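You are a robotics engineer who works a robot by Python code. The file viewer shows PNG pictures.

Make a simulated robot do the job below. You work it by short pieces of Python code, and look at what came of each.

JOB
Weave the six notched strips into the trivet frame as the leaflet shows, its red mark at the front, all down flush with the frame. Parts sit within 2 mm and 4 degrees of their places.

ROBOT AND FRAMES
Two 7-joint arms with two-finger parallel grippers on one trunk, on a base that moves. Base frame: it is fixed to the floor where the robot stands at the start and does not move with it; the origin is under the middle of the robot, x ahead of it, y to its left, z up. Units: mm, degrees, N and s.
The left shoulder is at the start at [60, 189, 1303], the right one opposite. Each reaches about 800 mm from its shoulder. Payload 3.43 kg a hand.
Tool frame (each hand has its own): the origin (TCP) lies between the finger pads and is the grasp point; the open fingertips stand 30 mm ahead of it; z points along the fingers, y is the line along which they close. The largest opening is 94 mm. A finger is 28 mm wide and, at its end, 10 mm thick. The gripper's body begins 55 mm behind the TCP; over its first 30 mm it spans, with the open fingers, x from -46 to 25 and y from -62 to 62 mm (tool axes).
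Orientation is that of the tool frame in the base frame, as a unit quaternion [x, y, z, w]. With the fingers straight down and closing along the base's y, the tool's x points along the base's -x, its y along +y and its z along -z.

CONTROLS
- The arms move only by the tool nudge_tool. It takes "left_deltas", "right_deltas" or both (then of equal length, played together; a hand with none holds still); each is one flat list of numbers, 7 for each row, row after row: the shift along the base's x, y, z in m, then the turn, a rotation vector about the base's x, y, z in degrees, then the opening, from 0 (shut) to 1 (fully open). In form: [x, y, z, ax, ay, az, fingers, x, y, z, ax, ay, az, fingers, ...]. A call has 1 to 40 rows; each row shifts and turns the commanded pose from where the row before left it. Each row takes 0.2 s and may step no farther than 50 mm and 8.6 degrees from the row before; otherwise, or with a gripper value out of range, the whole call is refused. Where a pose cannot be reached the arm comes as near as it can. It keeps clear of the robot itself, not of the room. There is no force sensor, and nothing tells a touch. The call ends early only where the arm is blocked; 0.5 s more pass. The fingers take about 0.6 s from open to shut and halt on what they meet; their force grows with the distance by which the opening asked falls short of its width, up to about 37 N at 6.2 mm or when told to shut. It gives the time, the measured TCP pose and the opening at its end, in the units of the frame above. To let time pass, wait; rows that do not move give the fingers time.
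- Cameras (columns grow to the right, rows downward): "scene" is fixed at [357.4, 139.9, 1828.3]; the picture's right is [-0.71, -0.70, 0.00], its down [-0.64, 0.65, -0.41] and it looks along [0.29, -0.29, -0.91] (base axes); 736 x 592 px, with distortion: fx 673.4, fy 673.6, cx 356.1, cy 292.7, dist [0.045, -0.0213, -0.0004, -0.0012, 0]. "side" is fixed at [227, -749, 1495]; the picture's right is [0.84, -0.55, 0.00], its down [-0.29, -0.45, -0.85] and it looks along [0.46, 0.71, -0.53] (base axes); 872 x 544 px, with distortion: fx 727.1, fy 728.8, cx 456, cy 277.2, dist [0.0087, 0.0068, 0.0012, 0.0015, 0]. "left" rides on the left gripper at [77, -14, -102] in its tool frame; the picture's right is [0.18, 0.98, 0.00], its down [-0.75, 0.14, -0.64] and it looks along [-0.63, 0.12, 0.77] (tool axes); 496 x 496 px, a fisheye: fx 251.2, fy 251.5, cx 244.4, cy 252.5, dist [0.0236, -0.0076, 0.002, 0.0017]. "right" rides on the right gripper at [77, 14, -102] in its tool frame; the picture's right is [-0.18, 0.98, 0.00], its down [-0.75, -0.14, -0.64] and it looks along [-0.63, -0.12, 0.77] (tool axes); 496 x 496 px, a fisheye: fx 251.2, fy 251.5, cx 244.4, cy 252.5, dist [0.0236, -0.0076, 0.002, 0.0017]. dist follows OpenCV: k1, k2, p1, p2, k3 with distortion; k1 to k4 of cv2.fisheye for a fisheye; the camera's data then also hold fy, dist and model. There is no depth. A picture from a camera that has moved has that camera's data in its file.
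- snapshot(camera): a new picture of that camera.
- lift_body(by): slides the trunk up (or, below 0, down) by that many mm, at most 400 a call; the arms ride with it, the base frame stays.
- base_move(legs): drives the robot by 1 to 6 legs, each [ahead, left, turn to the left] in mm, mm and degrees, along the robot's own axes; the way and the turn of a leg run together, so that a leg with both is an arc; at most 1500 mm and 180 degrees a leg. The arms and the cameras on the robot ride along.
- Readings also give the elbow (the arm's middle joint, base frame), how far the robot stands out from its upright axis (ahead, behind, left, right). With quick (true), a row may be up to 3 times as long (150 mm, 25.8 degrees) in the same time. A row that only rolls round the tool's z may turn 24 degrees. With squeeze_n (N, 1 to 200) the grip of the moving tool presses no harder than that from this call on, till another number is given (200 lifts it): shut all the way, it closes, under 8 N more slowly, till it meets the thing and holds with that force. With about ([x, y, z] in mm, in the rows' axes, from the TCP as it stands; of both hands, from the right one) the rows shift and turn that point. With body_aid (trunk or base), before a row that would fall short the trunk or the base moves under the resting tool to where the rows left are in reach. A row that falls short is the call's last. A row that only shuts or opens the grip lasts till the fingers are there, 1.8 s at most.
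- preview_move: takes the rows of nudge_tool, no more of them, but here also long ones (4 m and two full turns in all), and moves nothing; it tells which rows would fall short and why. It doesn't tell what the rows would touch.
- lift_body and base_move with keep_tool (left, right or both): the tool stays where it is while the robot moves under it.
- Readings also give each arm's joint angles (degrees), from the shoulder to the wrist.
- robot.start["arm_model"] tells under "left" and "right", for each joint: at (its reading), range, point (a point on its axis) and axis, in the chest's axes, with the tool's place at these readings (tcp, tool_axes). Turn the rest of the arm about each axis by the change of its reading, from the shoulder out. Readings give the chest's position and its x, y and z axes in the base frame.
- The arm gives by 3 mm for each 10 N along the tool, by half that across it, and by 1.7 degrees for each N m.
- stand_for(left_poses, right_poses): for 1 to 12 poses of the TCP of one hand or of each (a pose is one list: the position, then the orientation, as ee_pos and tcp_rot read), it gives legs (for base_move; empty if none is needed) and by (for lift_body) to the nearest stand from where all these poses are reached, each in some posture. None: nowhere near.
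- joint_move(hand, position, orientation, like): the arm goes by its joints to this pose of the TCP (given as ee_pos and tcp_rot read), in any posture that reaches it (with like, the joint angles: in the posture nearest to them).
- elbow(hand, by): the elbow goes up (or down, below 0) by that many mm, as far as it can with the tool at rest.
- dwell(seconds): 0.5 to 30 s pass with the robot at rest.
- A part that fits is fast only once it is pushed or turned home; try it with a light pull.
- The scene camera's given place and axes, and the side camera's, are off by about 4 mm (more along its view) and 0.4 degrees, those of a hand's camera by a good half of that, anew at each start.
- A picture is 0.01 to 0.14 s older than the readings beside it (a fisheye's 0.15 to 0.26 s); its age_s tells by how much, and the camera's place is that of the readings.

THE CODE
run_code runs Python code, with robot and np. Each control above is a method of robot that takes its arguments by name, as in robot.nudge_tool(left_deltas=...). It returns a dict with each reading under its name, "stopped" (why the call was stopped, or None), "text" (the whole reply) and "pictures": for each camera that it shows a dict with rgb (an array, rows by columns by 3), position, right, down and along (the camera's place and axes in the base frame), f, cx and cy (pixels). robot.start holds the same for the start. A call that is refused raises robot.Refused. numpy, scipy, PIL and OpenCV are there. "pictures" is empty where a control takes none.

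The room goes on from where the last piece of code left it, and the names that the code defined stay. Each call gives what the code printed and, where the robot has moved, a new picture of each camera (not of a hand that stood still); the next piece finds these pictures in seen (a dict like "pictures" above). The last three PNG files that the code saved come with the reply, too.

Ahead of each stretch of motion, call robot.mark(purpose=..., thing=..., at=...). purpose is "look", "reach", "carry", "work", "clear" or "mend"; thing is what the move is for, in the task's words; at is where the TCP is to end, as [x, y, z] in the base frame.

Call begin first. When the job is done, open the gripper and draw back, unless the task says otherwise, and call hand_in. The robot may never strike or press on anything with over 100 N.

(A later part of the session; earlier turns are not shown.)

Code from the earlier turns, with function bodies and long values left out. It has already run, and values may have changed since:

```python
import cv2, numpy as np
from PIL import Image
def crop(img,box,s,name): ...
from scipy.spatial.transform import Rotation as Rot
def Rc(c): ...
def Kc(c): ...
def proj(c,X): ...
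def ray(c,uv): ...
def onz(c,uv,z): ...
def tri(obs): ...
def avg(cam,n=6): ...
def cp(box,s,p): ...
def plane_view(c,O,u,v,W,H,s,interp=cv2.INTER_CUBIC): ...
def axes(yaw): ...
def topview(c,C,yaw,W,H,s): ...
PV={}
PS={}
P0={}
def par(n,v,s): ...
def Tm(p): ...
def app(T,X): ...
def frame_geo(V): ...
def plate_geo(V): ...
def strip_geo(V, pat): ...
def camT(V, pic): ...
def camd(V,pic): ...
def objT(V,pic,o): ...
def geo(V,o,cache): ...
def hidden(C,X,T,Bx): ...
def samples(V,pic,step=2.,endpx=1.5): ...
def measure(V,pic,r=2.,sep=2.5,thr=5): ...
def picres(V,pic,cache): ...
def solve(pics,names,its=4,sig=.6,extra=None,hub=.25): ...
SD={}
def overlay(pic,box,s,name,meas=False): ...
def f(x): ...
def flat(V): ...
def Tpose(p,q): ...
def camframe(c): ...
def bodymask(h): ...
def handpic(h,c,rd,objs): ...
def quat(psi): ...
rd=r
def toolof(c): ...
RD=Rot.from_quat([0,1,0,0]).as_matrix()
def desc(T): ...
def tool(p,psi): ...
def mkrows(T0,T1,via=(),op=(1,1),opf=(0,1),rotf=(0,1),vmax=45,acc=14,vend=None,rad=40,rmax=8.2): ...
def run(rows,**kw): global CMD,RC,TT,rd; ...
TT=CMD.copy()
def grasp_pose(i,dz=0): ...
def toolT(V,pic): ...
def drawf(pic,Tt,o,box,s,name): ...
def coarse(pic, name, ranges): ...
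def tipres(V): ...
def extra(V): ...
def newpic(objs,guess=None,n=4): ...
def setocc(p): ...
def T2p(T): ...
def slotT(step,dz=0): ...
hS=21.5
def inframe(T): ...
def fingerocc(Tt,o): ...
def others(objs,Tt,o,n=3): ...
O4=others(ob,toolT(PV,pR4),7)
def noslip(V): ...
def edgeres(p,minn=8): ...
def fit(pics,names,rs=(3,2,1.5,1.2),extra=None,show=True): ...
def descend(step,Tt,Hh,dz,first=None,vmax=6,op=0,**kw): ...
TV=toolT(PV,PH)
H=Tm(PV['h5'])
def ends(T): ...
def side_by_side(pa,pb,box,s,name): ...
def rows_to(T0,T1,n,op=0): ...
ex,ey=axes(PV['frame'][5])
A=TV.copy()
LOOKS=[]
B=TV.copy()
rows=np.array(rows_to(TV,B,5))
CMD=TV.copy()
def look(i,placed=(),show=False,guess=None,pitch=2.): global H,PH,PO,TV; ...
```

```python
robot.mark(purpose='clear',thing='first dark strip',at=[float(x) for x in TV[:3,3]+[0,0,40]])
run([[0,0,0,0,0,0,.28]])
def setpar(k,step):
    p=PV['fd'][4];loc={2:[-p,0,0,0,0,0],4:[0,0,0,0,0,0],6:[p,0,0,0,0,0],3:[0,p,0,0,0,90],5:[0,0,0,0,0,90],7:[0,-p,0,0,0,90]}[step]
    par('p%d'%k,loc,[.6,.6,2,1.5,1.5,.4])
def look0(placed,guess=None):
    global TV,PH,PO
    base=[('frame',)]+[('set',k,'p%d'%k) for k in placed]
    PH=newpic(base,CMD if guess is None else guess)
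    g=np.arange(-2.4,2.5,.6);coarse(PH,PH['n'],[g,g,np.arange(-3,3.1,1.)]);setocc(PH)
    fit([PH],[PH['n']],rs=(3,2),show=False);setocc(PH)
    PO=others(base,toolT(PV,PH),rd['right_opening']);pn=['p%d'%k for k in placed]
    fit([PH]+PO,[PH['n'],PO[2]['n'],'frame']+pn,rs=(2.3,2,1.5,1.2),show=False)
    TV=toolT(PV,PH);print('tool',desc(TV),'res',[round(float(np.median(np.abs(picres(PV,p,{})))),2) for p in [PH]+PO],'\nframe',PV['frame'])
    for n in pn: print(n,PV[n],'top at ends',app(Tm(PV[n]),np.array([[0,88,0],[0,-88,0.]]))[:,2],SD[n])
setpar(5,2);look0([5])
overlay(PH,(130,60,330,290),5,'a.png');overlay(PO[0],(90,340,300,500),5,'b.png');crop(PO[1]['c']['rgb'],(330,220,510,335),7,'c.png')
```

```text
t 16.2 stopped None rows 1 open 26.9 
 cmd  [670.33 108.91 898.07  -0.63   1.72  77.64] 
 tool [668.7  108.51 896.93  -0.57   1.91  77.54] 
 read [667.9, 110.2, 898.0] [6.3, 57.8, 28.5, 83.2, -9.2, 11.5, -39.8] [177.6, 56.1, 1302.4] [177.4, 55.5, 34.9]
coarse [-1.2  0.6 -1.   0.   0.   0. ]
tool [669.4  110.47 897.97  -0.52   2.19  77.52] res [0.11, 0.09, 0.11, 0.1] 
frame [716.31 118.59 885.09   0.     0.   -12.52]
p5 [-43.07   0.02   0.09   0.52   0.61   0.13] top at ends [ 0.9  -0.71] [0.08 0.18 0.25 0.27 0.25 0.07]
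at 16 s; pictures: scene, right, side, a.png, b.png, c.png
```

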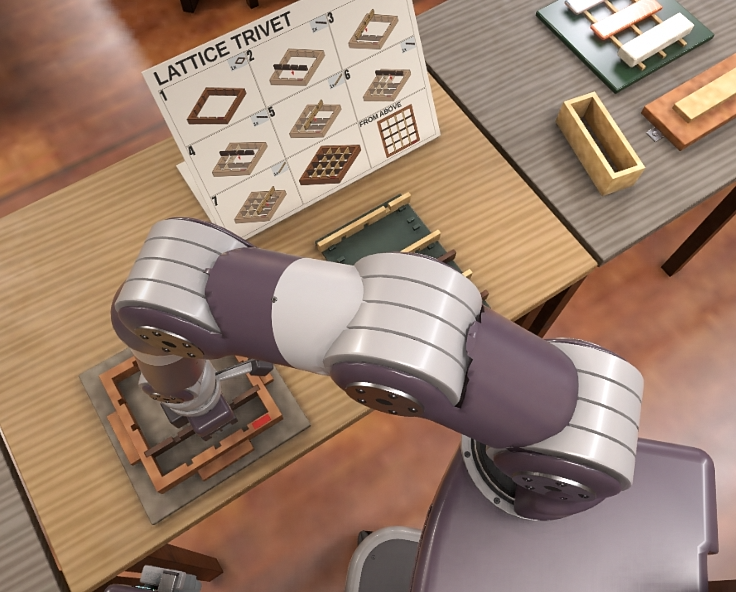

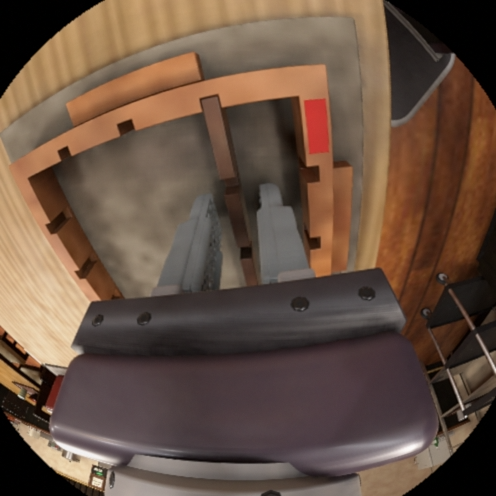

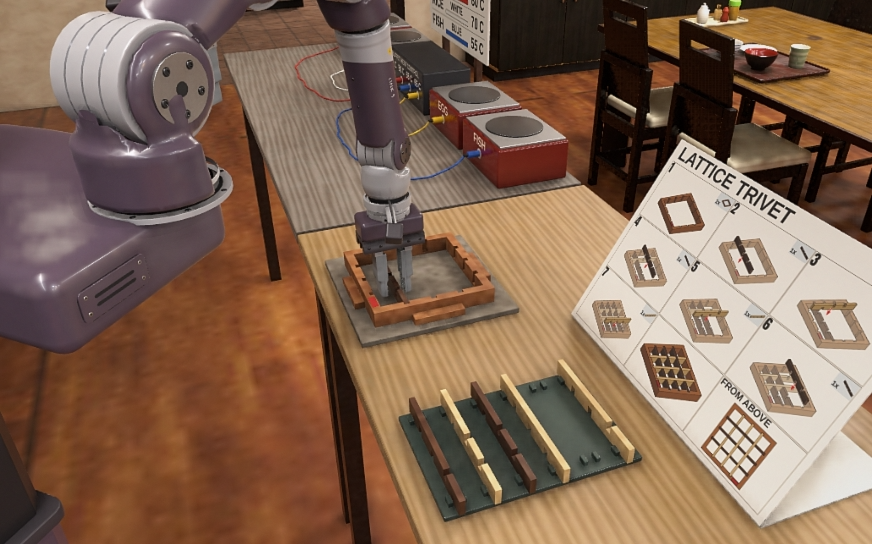

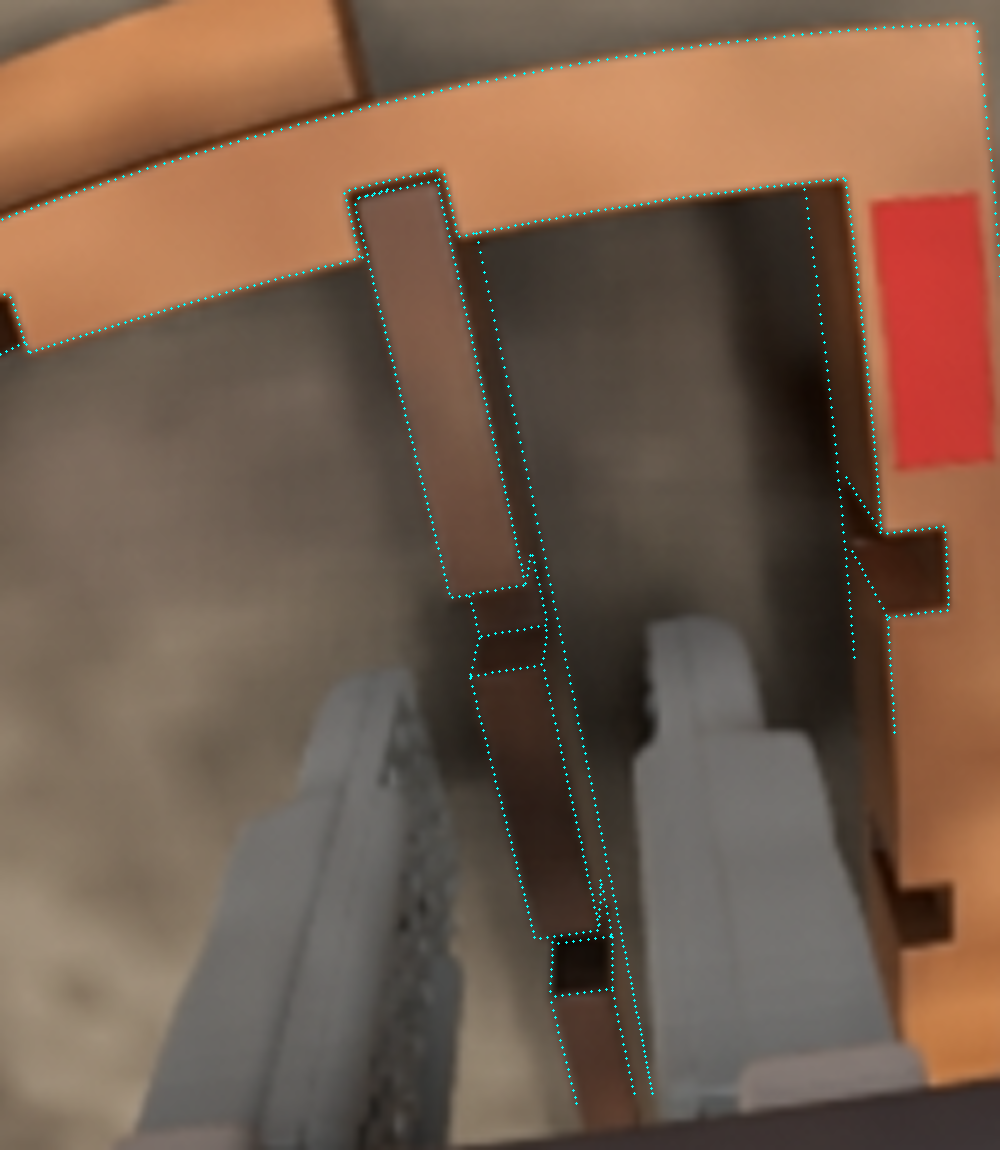

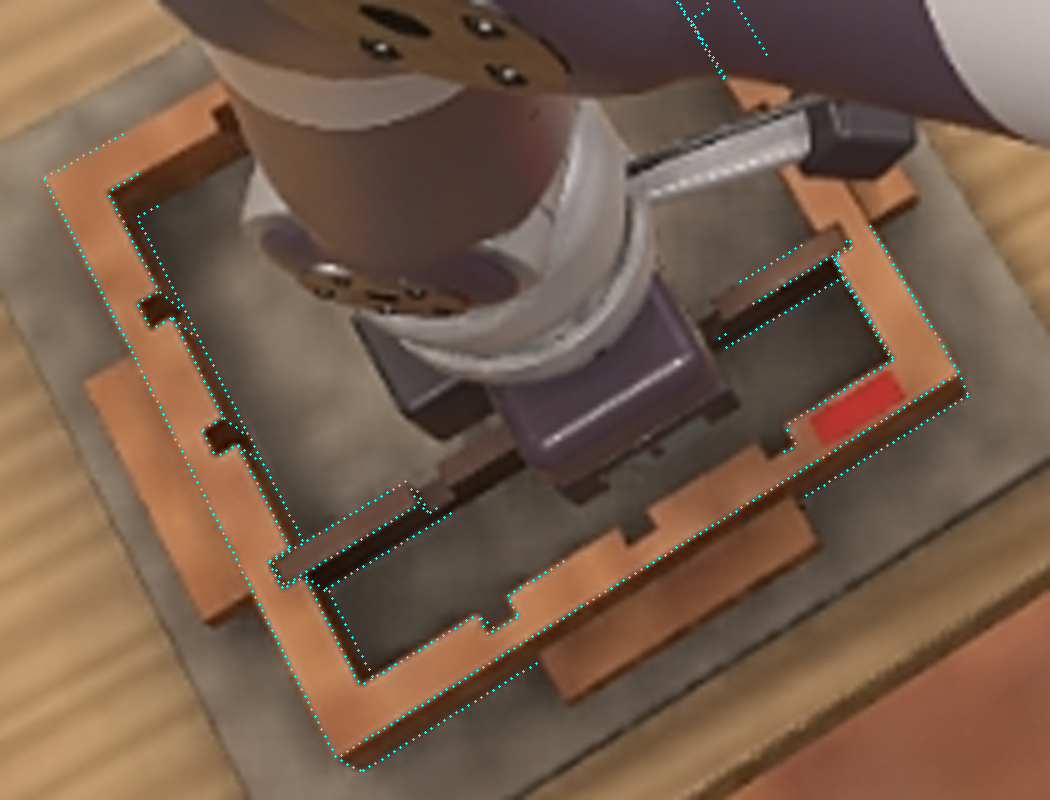

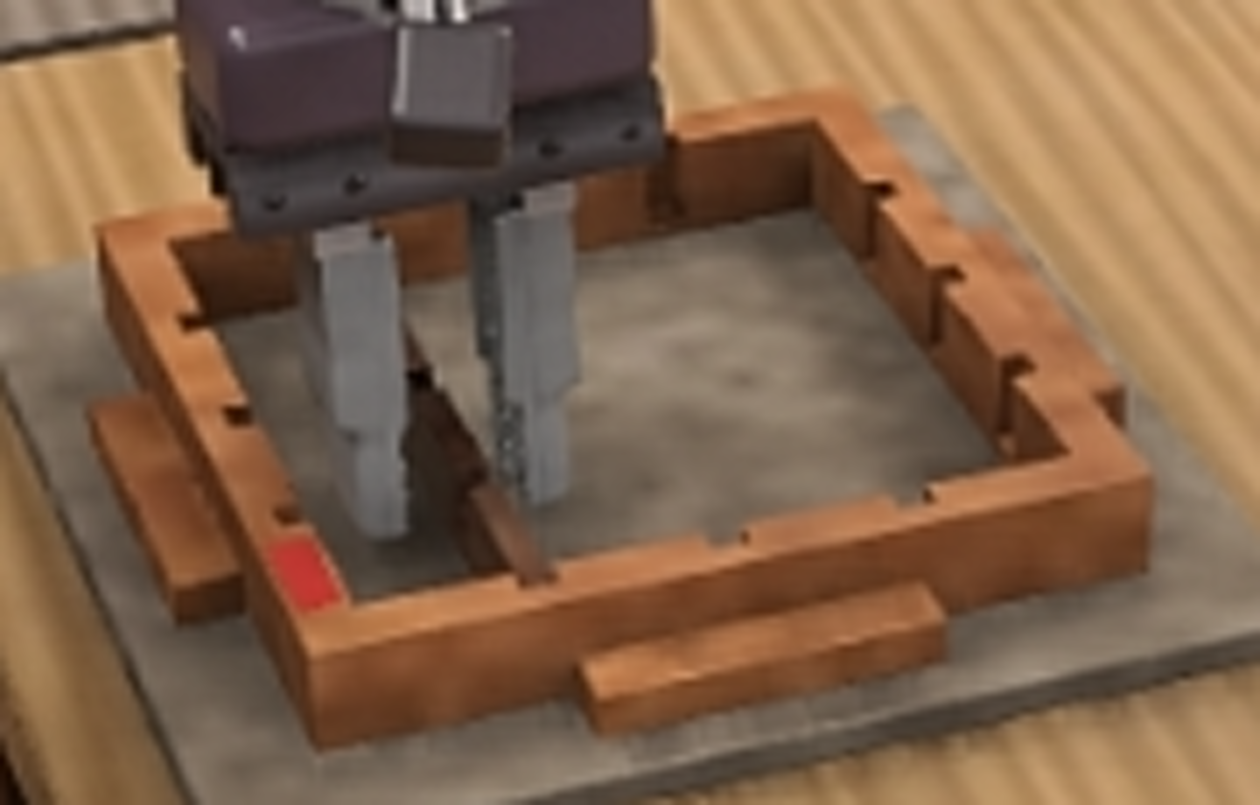

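```python
def fromdesc(d):
    T=np.eye(4);T[:3,:3]=Rot.from_euler('xyz',d[3:],degrees=True).as_matrix()@RD;T[:3,3]=d[:3];return T
CT=fromdesc([669.24,108.83,896.8,-.59,1.86,77.54])
_run=run
def run(rows,**kw):
    global CT
    _run(rows,**kw)
    for w in np.array(rows,float).reshape(-1,7):
        CT[:3,3]+=w[:3]*1000;CT[:3,:3]=Rot.from_rotvec(w[3:6],degrees=True).as_matrix()@CT[:3,:3]
    print(' CT  ',desc(CT),'rep-CT',desc(TT)-desc(CT))
OR=np.array([1.5,-.6,-.5,0,0,.15]);OF=np.array([1.1,.2,1.1,0,0,0])
def to_grasp(i,zc=945):
    global CMD
    G=grasp_pose(i);B=fromdesc(desc(G)-OR)
    rows=mkrows(CT,B,via=[[*CT[:2,3],zc],[*B[:2,3],zc]],op=(.28,.28),rotf=(.1,.88),acc=11,vend=7,rad=40,vmax=44)
    rows[:,6]=.28
    p=np.cumsum(rows[:,:3]*1000,0)+CT[:3,3];print(np.c_[p,np.cumsum(rows[:,5])].round(1))
    return G,rows
G,rows=to_grasp(2)
```

```text
[[ 669.2  108.8  902.4   -0. ]
 [ 669.2  108.7  917.8   -0. ]
 [ 666.2   97.4  938.9   -0. ]
 [ 657.5   64.4  945.    -0. ]
 [ 646.9   24.2  945.    -0. ]
 [ 636.3  -16.1  945.    -0. ]
 [ 625.7  -56.3  945.    -0.1]
 [ 615.1  -96.6  945.    -0.1]
 [ 604.4 -136.9  945.    -0.1]
 [ 594.1 -176.2  945.    -0.1]
 [ 585.1 -210.1  945.    -0.1]
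 [ 578.  -237.2  940.1   -0.1]
 [ 574.5 -250.3  923.2   -0.1]
 [ 574.2 -251.4  907.1   -0.1]
 [ 574.2 -251.4  897.2   -0.1]
 [ 574.2 -251.4  893.5   -0.1]]
at 16 s; pictures: none, as the robot has not moved
```

```python
robot.mark(purpose='reach',thing='first light strip (one notch down, two up)',at=[float(x) for x in G[:3,3]])
run(rows)
INRACK=[1,2,3,4,6]
def lookrack(i):
    global PH,TV
    PH=newpic([('rack',k) for k in INRACK],fromdesc(desc(CT)+OR))
    g=np.arange(-3,3.1,.6);coarse(PH,PH['n'],[g,g,np.arange(-3,3.1,1.)]);setocc(PH)
    fit([PH],[PH['n']],rs=(3,2,1.5,1.2),show=False);setocc(PH)
    TV=toolT(PV,PH);r=PV['r%d'%i];Hh=np.linalg.inv(TV)@Tm([r[0],r[1],PV['rackz'][0],0,0,r[2]])
    print('tool',desc(TV),'vis-CT',desc(TV)-desc(CT),'res',np.median(np.abs(picres(PV,PH,{}))).round(2),'\nstrip in hand',T2p(Hh));return Hh
Hh=lookrack(2);overlay(PH,(0,50,496,310),2.6,'a.png')
```

```text
t 20.0 stopped None rows 16 open 26.9 
 cmd  [ 575.33 -251.29  894.78   -0.04   -0.14   77.51] 
 tool [ 575.41 -252.16  894.26   -0.08    0.11   77.5 ] 
 read [573.9, -251.6, 894.8] [72.5, 44.4, 49.5, 85.9, -54.0, 0.0, -61.2] [177.5, 54.1, 1301.5] [177.4, 55.5, 34.9]
 CT   [ 574.23 -251.37  893.51    0.      0.     77.42] rep-CT [ 1.17 -0.8   0.75 -0.08  0.11  0.08]
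coarse [-0.6 -0.6  1.   0.   0.   0. ]
tool [ 575.37 -252.38  893.37   -0.14    0.03   77.74] vis-CT [ 1.14 -1.01 -0.14 -0.14  0.03  0.33] res 0.15 
strip in hand [ -22.14   -0.3    14.34 -179.97   -0.14  -89.82]
at 20 s; pictures: scene, right, side, a.png
```

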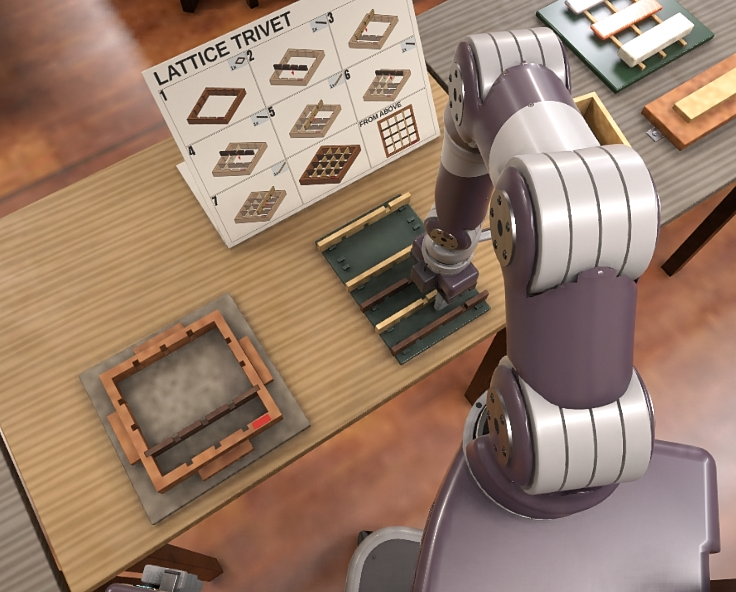

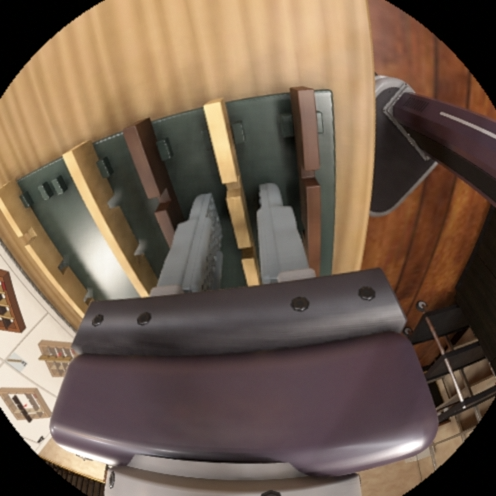

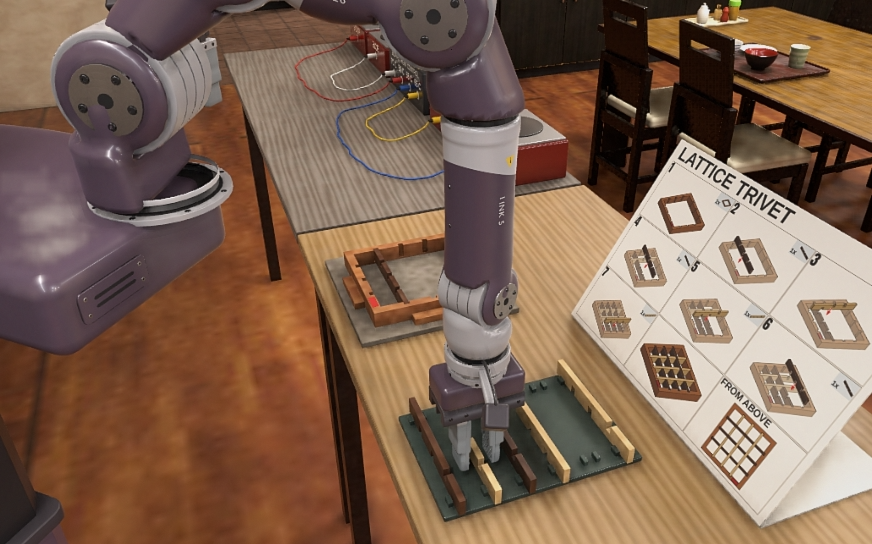

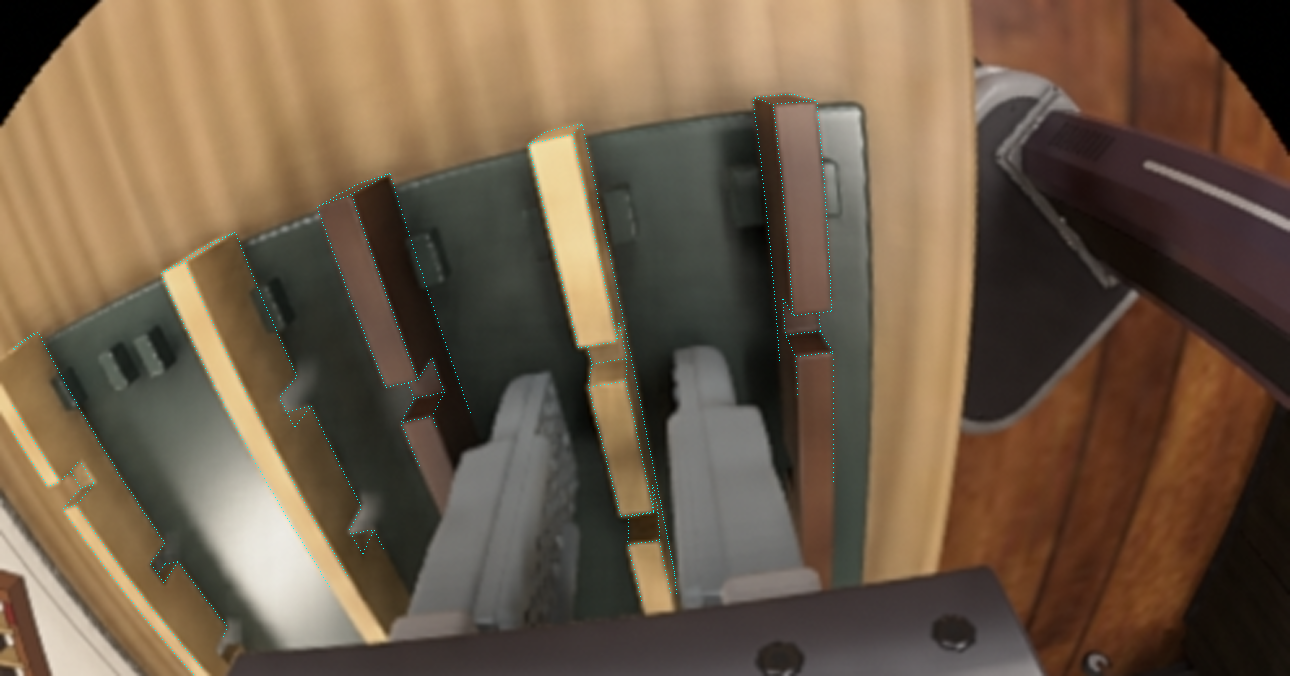

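```python
run([[0,0,0,0,0,0,0]])
def aftergrip(i):
    global PH,TV,H
    INRACK.remove(i)
    r=PV['r%d'%i];sn='s%d'%i;par(sn,[r[0],r[1],PV['rackz'][0],0,0,r[2]],[1,.3,.15,.1,1,.5])
    PH=newpic([('rack',k) for k in INRACK]+[('free',i,sn)],TV)
    fit([PH],[PH['n'],sn],rs=(3,2,1.5,1.2),show=False);TV=toolT(PV,PH);H=np.linalg.inv(TV)@Tm(PV[sn])
    par('h%d'%i,T2p(H),[.5,.5,.5,.3,.4,.3]);print('tool',desc(TV),'in hand',T2p(H),'strip',PV[sn]);GRIPS[i]=(PH,T2p(H))
GRIPS={}
def checkframe(placed,show=True):
    global PO
    base=[('frame',)]+[('set',k,'p%d'%k) for k in placed];pn=['p%d'%k for k in placed]
    PO=others(base,TV,7,n=4)
    fit(PO,[PO[2]['n'],'frame']+pn,rs=(2,1.5,1.2),show=False)
    print('frame',PV['frame'],'res',[round(float(np.median(np.abs(picres(PV,p,{})))),2) for p in PO])
    for n in pn: print(n,PV[n],'top at ends',app(Tm(PV[n]),np.array([[0,88,0],[0,-88,0.]]))[:,2],SD[n])
aftergrip(2);checkframe([5])
crop(PO[1]['c']['rgb'],(330,220,470,335),9,'c.png')
```

```text
t 20.7 stopped None rows 1 open 6.8 
 cmd  [ 575.33 -251.29  894.78   -0.04   -0.14   77.51] 
 tool [ 575.51 -252.54  894.35   -0.02    0.11   77.5 ] 
 read [574.1, -252.0, 894.9] [72.5, 44.7, 49.0, 86.2, -54.0, 0.1, -61.2] [177.4, 54.1, 1301.5] [177.4, 55.5, 34.9]
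 CT   [ 574.23 -251.37  893.51    0.      0.     77.42] rep-CT [ 1.28 -1.17  0.83 -0.02  0.11  0.08]
tool [ 575.33 -252.65  893.87   -0.11    0.03   77.77] in hand [ -22.27   -0.51   14.89 -179.96   -0.38  -89.82] strip [ 580.57 -231.    878.97    0.02    0.27  -12.4 ]
frame [716.32 118.61 885.09  -0.     0.   -12.52] res [0.08, 0.1, 0.09]
p5 [-43.    -0.01  -0.21   0.26   0.22   0.03] top at ends [ 0.19 -0.6 ] [0.15 0.49 0.33 0.29 0.28 0.13]
at 21 s; pictures: scene, right, side, c.png
```

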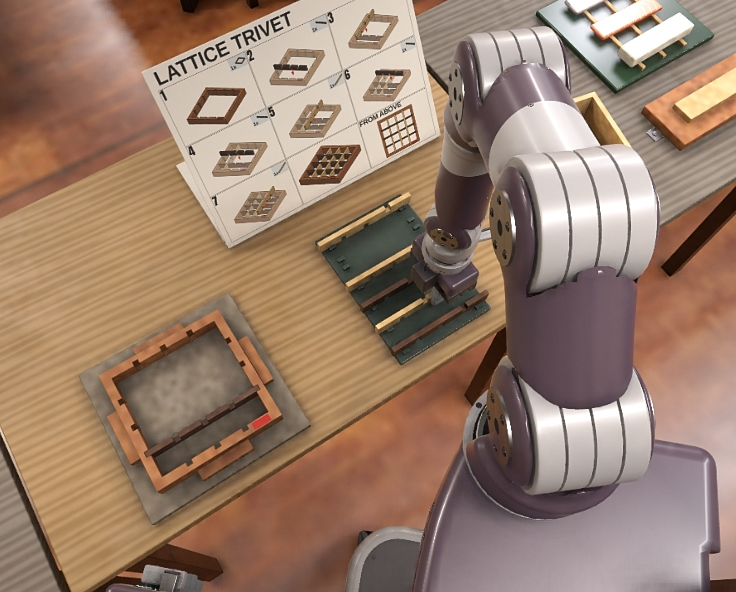

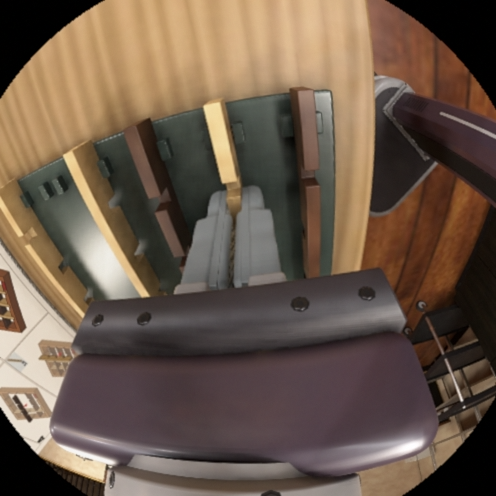

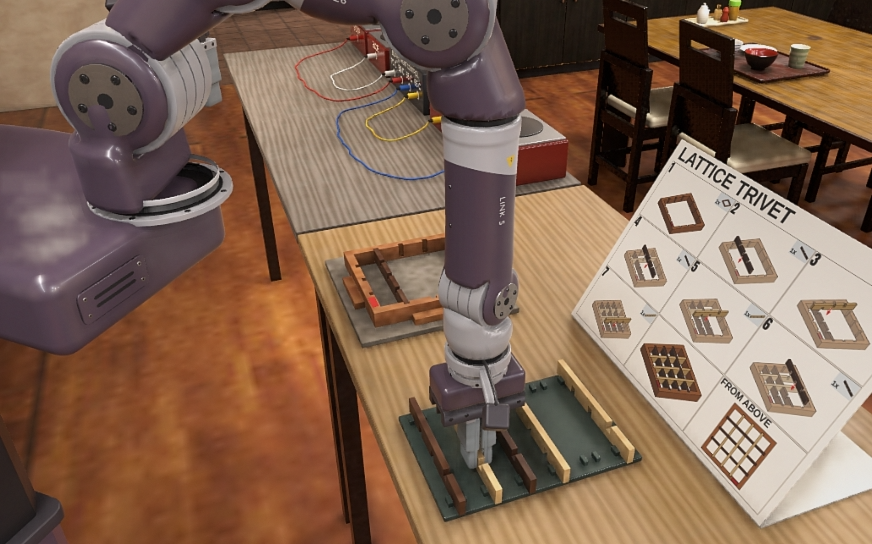

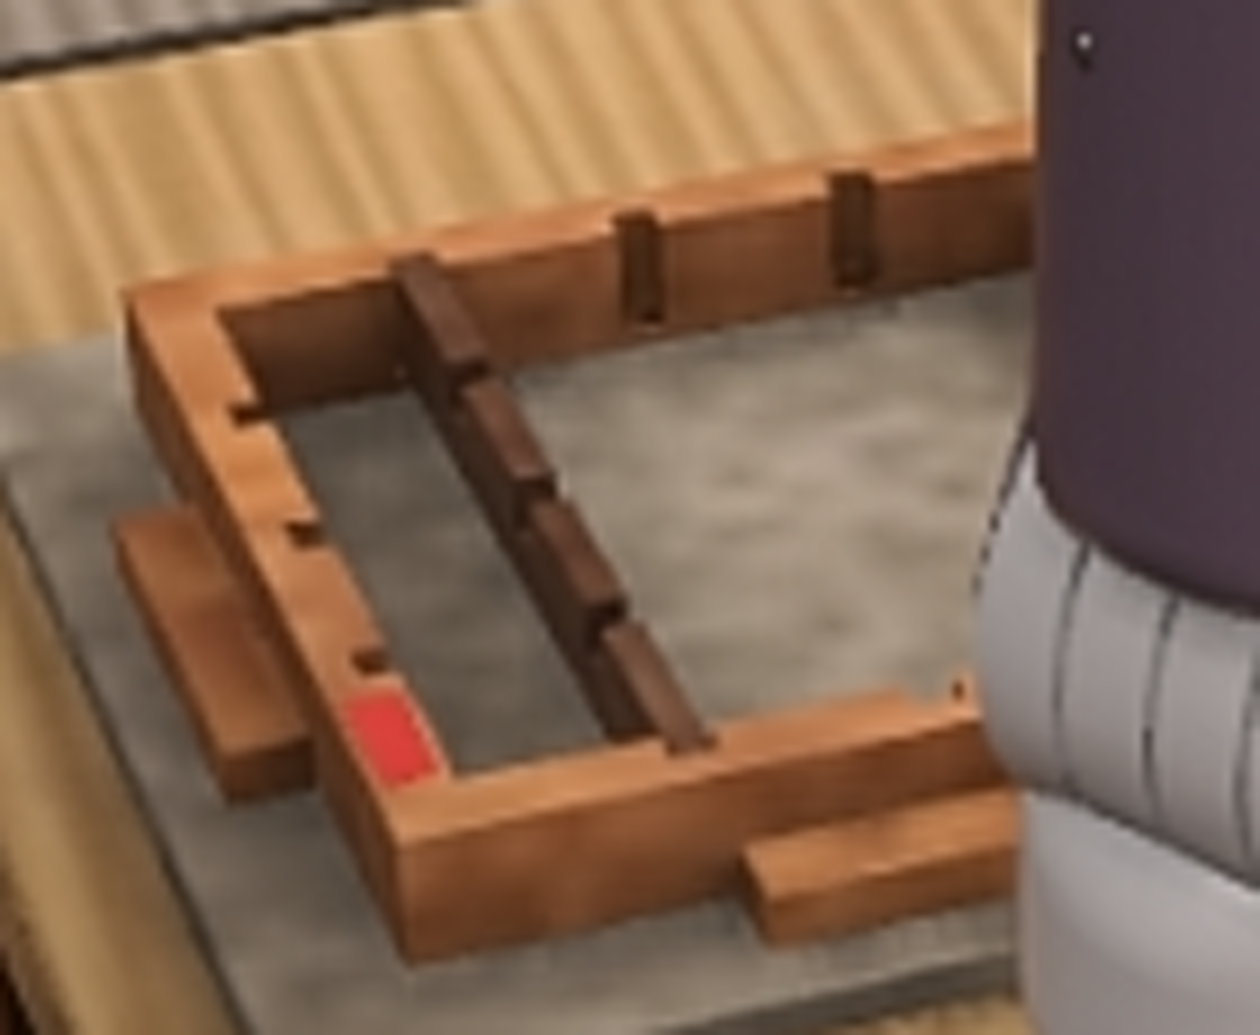

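```python
def plan_carry(step,gap=4.,zc=950):
    Hh=H.copy();Bv=slotT(step,hS+gap)@np.linalg.inv(Hh);d=desc(Bv)-OF;B=fromdesc(d)
    rows=mkrows(CT,B,via=[[*CT[:2,3],zc],[*B[:2,3],zc]],op=(0,0),rotf=(.1,.93),acc=10,vend=6,rad=42,vmax=42)
    p=np.cumsum(rows[:,:3]*1000,0)+CT[:3,3];print(np.c_[p,np.cumsum(rows[:,5])].round(1))
    return Bv,rows
Bv,rows=plan_carry(3)
print(robot.preview_move(right_deltas=[float(x) for x in rows.ravel()])['text'])
```

```text
[[ 574.2 -251.4  898.7    0. ]
 [ 574.2 -251.4  913.1    0. ]
 [ 576.2 -246.7  935.5    0. ]
 [ 587.2 -220.8  949.5    5.5]
 [ 601.2 -187.7  950.    13.3]
 [ 615.2 -154.5  950.    21.2]
 [ 629.3 -121.3  950.    29. ]
 [ 643.3  -88.1  950.    36.8]
 [ 657.3  -55.   950.    44.7]
 [ 671.4  -21.8  950.    52.5]
 [ 685.4   11.4  950.    60.3]
 [ 699.4   44.6  950.    68.1]
 [ 713.2   77.1  950.    75.8]
 [ 725.1  105.3  950.    82.5]
 [ 734.9  128.4  949.5   87.9]
 [ 742.4  146.1  945.8   90.2]
 [ 746.1  154.9  936.3   90.2]
 [ 746.2  155.1  927.6   90.2]
 [ 746.2  155.1  924.4   90.2]]
every row is in reach
at 21 s; pictures: scene, side
```

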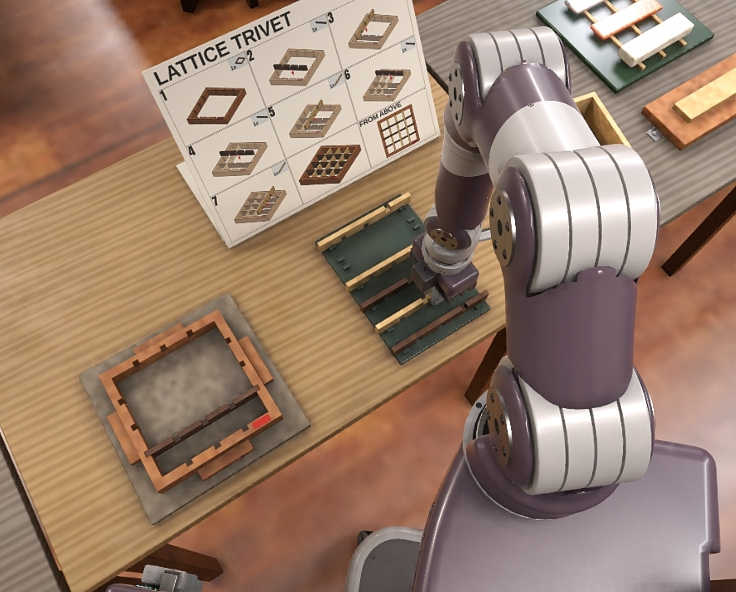

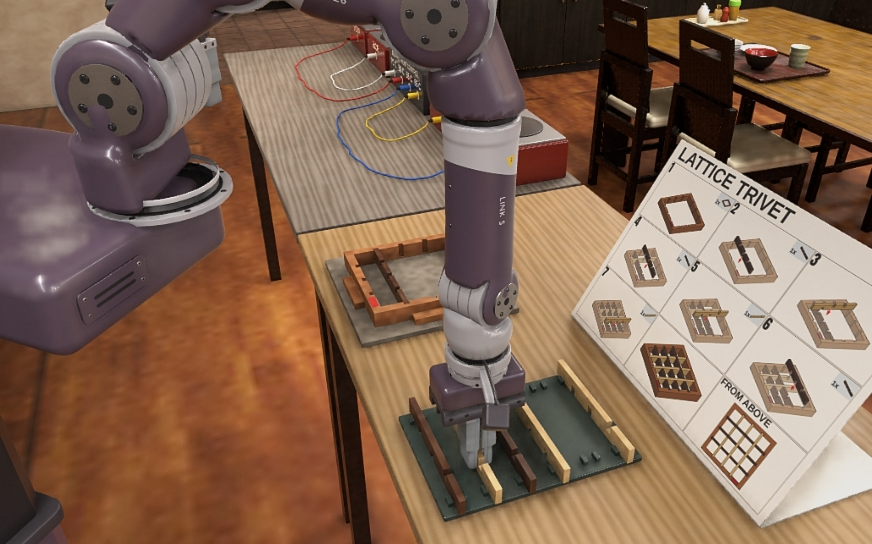

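```python
robot.mark(purpose='carry',thing='first light strip into the left slots of the frame',at=[float(x) for x in (slotT(3)@np.linalg.inv(H))[:3,3]])
run(rows)
def freeze(placed):
    for k in placed:
        n='p%d'%k;P0[n]=PV[n].copy();P0[n][2]=-.2;P0[n][3]=0;PS[n]=np.array([.4,.5,.2,.1,.8,.25])
freeze([5])
look(2,[5],guess=Bv,pitch=.3);print('vis-CT',desc(TV)-desc(CT))
overlay(PH,(100,40,440,310),3.5,'a.png');overlay(PO[0],(90,300,300,500),5,'b.png');overlay(PO[1],(330,200,510,335),6,'c.png')
```

```text
t 26.6 stopped None rows 19 open 6.8 
 cmd  [747.27 155.16 925.66  -0.42  -0.1  167.76] 
 tool [746.09 155.77 925.88  -0.38   0.16 167.62] 
 read [746.1, 157.0, 925.5] [6.7, 71.5, 3.9, 78.1, 0.4, 26.0, -139.8] [178.0, 55.9, 1302.1] [177.4, 55.5, 34.9]
 CT   [746.17 155.08 924.39  -0.38   0.04 167.66] rep-CT [-0.08  0.69  1.49  0.    0.11 -0.04]
coarse [-0.6  0.6  1.   0.   0.   0. ]
tool [746.3  155.72 926.82  -0.4    0.22 167.71] in hand [ -22.07   -0.49   15.88 -180.1    -0.17  -89.85] res [0.13, 0.09, 0.1, 0.09] 
frame [716.31 118.56 885.09  -0.     0.   -12.54]
p5 [-43.05   0.06  -0.2    0.01   0.    -0.01]
bottom corners (far, near) [[-88.66, 43.21, 3.76], [87.3, 43.54, 4.77]] pose [-0.8  43.29 25.76 -0.33 -0.23 90.11]
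vis-CT [ 0.13  0.64  2.42 -0.02  0.18  0.05]
at 27 s; pictures: scene, right, side, a.png, b.png, c.png
```

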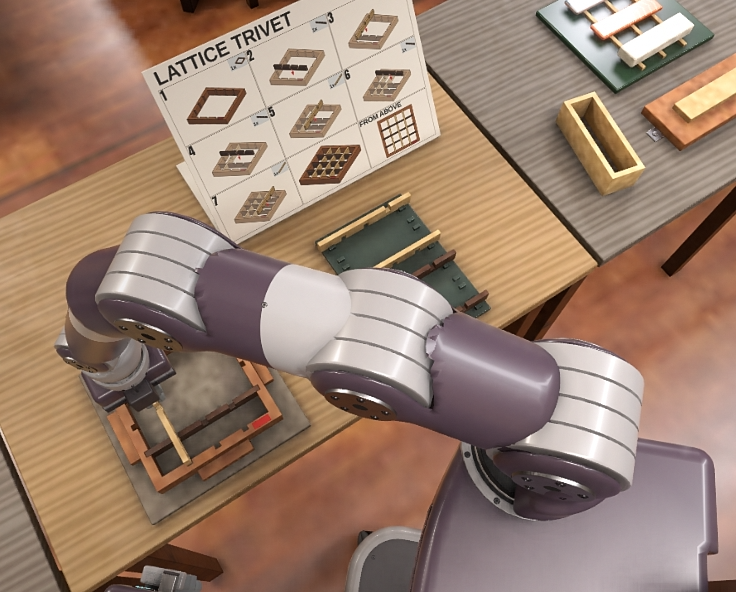

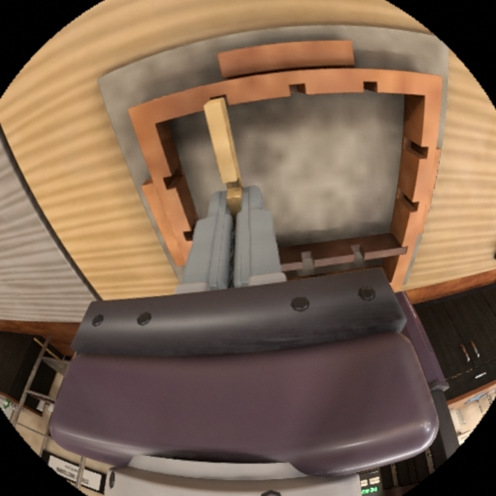

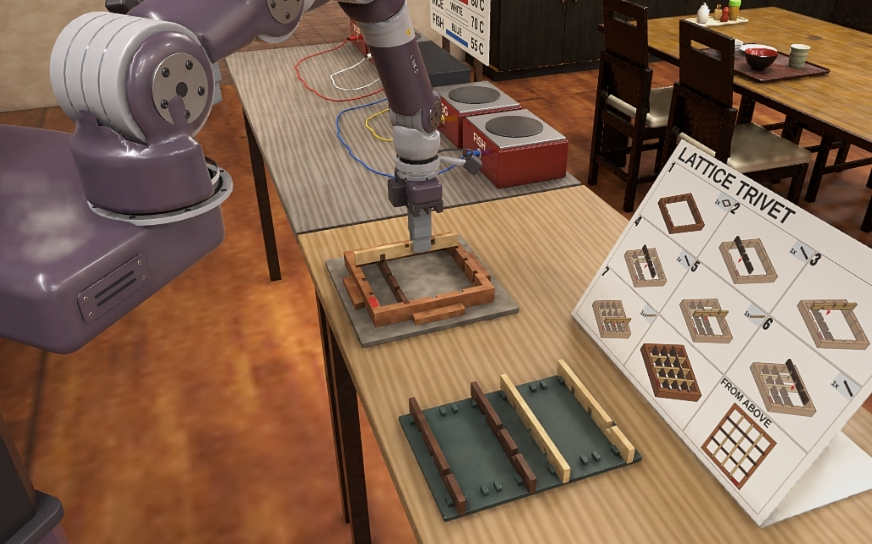

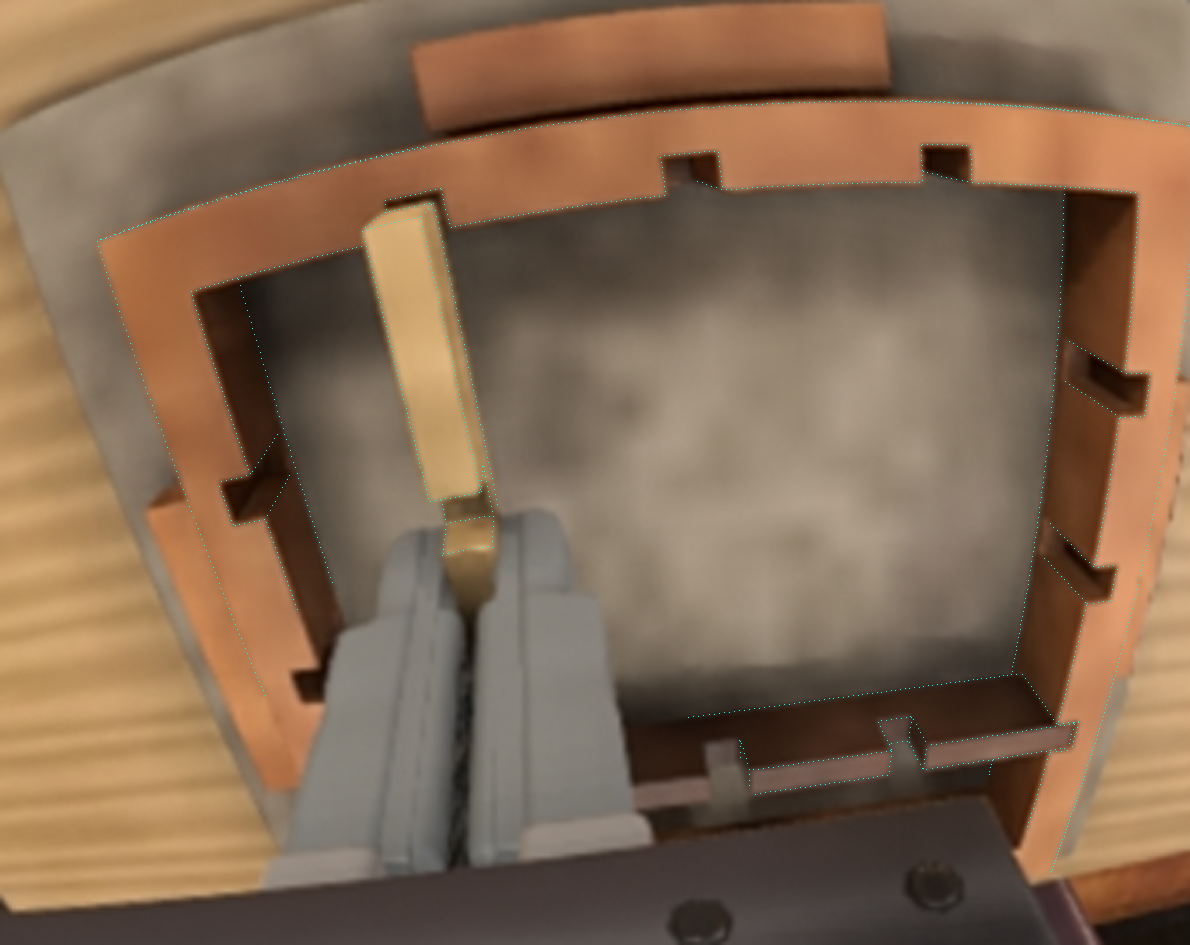

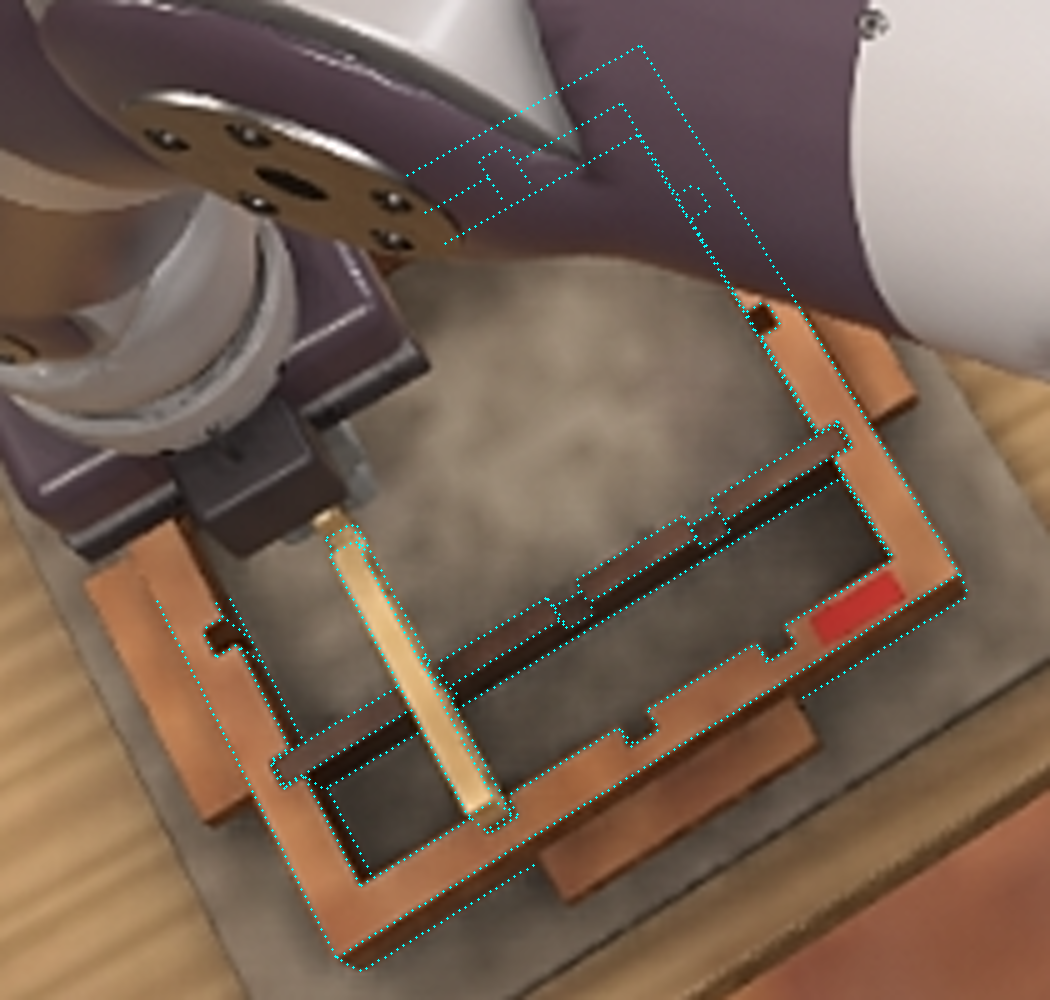

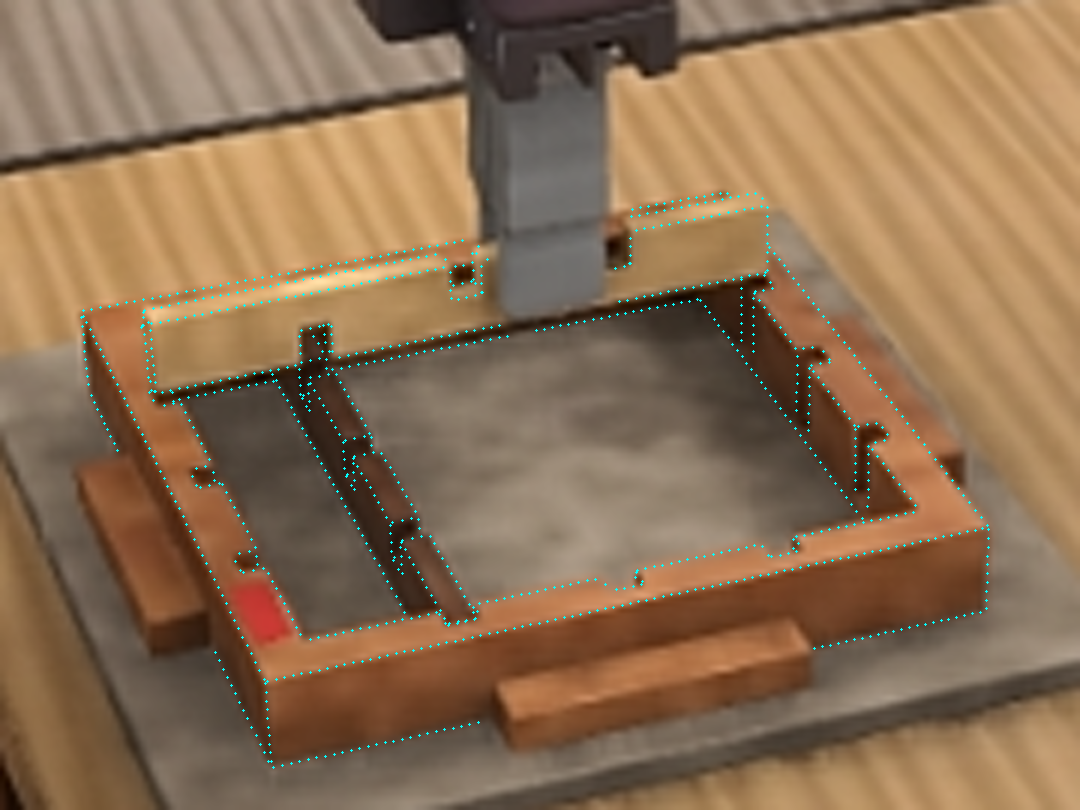

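```python
def armmask(c):
    ch=np.array(rd['chest position']);ax=np.array(rd['chest axes']);sh=ch+np.array([58.6,-188.1,.6])@ax
    el=np.array(rd['right_elbow']);d=el-sh;d[2]=0;d/=np.linalg.norm(d);j2=np.radians(rd['right_joint angles'][1])
    j3=sh+158.7*(np.sin(j2)*d+np.cos(j2)*np.array([0,0,1]));wr=TT[:3,3]-205*TT[:3,2]
    m=np.zeros(c['rgb'].shape[:2],np.uint8)
    for a,b,r0,r1 in((sh,j3,72,66),(j3,el,66,62),(el,wr,60,44)):
        for t in np.linspace(0,1,14):
            X=a+t*(b-a);dist=(X-c['position'])@c['along']
            if dist>80:
                u=proj(c,X)[0]
                if np.abs(u).max()<3000: cv2.circle(m,(int(u[0]),int(u[1])),int(c['f']*(r0+t*(r1-r0))/dist),1,-1)
    return m
_others=others
def others(objs,Tt,o,n=3):
    out=_others(objs,Tt,o,n)
    for p in out[:2]: p['mask']=armmask(p['c'])
    return out
def correct(step,dz,off=(0,0,0),first=1.,vmax=3.,rot=(1,0,1)):
    # rows that bring the held strip onto its slot line (offset in frame x, y, yaw) with its top at dz
    F_=Tm(PV['frame']);cur=inframe(TV@H);tg=inframe(slotT(step,dz));tg[[0,1,5]]+=off
    if not rot[0]: tg[3]=cur[3]
    if not rot[1]: tg[4]=cur[4]
    if not rot[2]: tg[5]=cur[5]
    # keep the lower edge centred whatever lean is left
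    b=Tm(tg)[:3,:3]@np.array([0,0,-hS*.75]);tg[:2]-=b[:2]
    B=F_@Tm(tg)@np.linalg.inv(H);d=B[:3,3]-TV[:3,3];rv=Rot.from_matrix(B[:3,:3]@TV[:3,:3].T).as_rotvec(degrees=True)
    first=min(first,-d[2]);rows=[[d[0]/1e3,d[1]/1e3,-first/1e3,*rv,0]];z=d[2]+first;n=int(np.ceil(abs(z)/vmax-1e-6))
    rows+=[[0,0,z/n/1e3,0,0,0,0] for i in range(n)]
    rows=np.array(rows);print((rows*[1e3,1e3,1e3,1,1,1,1]).round(2));return rows
rows=correct(3,hS+1.5)
CMD=TV.copy();run(rows);look(2,[5],pitch=.3);print('vis-CT',desc(TV)-desc(CT))
```

```text
[[ 0.8  -0.53 -1.    0.07  0.32 -0.1   0.  ]
 [ 0.    0.   -1.89  0.    0.    0.    0.  ]]
t 27.4 stopped None rows 2 open 6.8 
 cmd  [747.1  155.19 923.92  -0.4   -0.1  167.61] 
 tool [746.98 154.69 924.04  -0.64  -0.21 167.6 ] 
 read [745.5, 155.5, 924.3] [7.0, 72.0, 3.9, 77.6, 1.5, 26.2, -141.1] [178.0, 55.9, 1302.1] [177.4, 55.5, 34.9]
 CT   [746.97 154.55 921.5   -0.38  -0.29 167.56] rep-CT [ 0.01  0.14  2.54 -0.27  0.08  0.05]
coarse [0. 0. 0. 0. 0. 0.]
tool [747.28 154.47 923.74  -0.74  -0.22 167.71] in hand [ -22.1    -0.56   15.01 -179.99   -0.12  -89.82] res [0.12, 0.07, 0.1, 0.09] 
frame [716.31 118.59 885.09  -0.     0.   -12.52]
p5 [-43.05  -0.03  -0.15  -0.01  -0.01  -0.03]
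bottom corners (far, near) [[-87.77, 42.56, 2.6], [88.17, 42.71, 1.88]] pose [ 0.29 42.4  23.74  0.23 -0.62 90.05]
vis-CT [ 0.31 -0.08  2.24 -0.36  0.06  0.16]
at 27 s; pictures: scene, side
```

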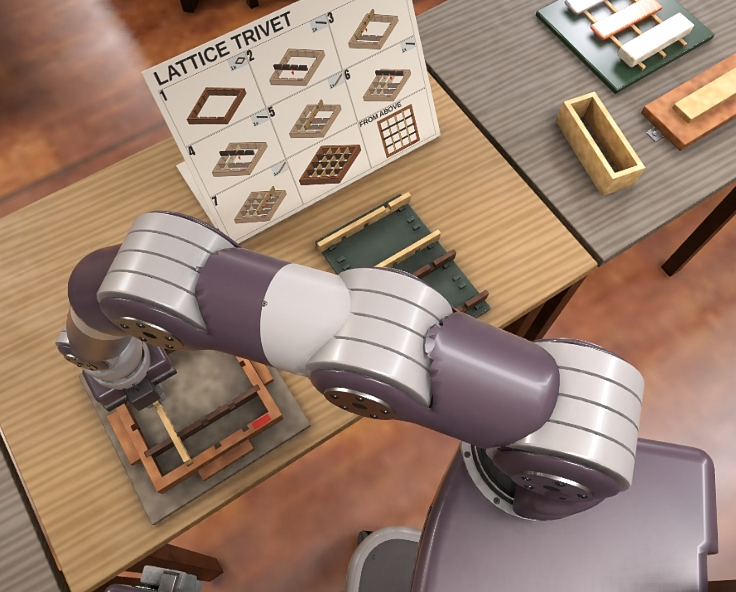

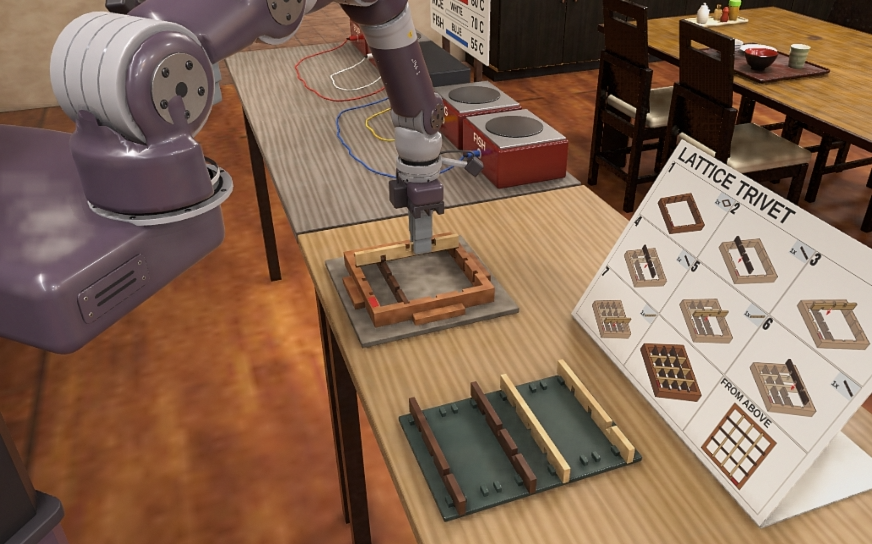

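```python
rows=correct(3,hS-5,off=(0,-.08,0),first=.7,vmax=2.5,rot=(0,0,0))
CMD=TV.copy();run(rows);look(2,[5]);print('vis-CT',desc(TV)-desc(CT))
overlay(PO[0],(90,340,300,500),5,'b.png');overlay(PO[1],(330,200,510,335),6,'c.png')
```

```text
[[-0.14  0.43 -0.7  -0.   -0.    0.    0.  ]
 [ 0.    0.   -2.18  0.    0.    0.    0.  ]
 [ 0.    0.   -2.18  0.    0.    0.    0.  ]
 [ 0.    0.   -2.18  0.    0.    0.    0.  ]]
t 28.8 stopped None rows 4 open 6.8 
 cmd  [747.15 154.9  916.5   -0.74  -0.22 167.71] 
 tool [745.99 155.47 915.08  -0.69  -0.29 167.69] 
 read [746.1, 155.7, 914.7] [7.0, 73.4, 3.9, 76.4, 1.6, 26.0, -141.1] [177.9, 55.9, 1302.1] [177.4, 55.5, 34.9]
 CT   [746.83 154.98 914.26  -0.38  -0.29 167.56] rep-CT [-0.85  0.5   0.82 -0.31 -0.01  0.14]
coarse [-0.6  0.6 -1.   0.   0.   0. ]
tool [746.43 155.34 915.64  -0.75  -0.23 167.68] in hand [ -21.89   -0.55   15.41 -179.91   -0.1   -89.99] res [0.13, 0.08, 0.11, 0.09] 
frame [716.26 118.67 885.09  -0.     0.   -12.46]
p5 [-43.04   0.18  -0.13   0.02   0.04  -0.03]
bottom corners (far, near) [[-88.5, 43.05, -5.77], [87.46, 43.45, -6.75]] pose [-0.4  43.01 15.24  0.32 -0.65 90.12]
vis-CT [-0.4   0.36  1.38 -0.37  0.05  0.13]
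at 29 s; pictures: scene, right, side, b.png, c.png
```

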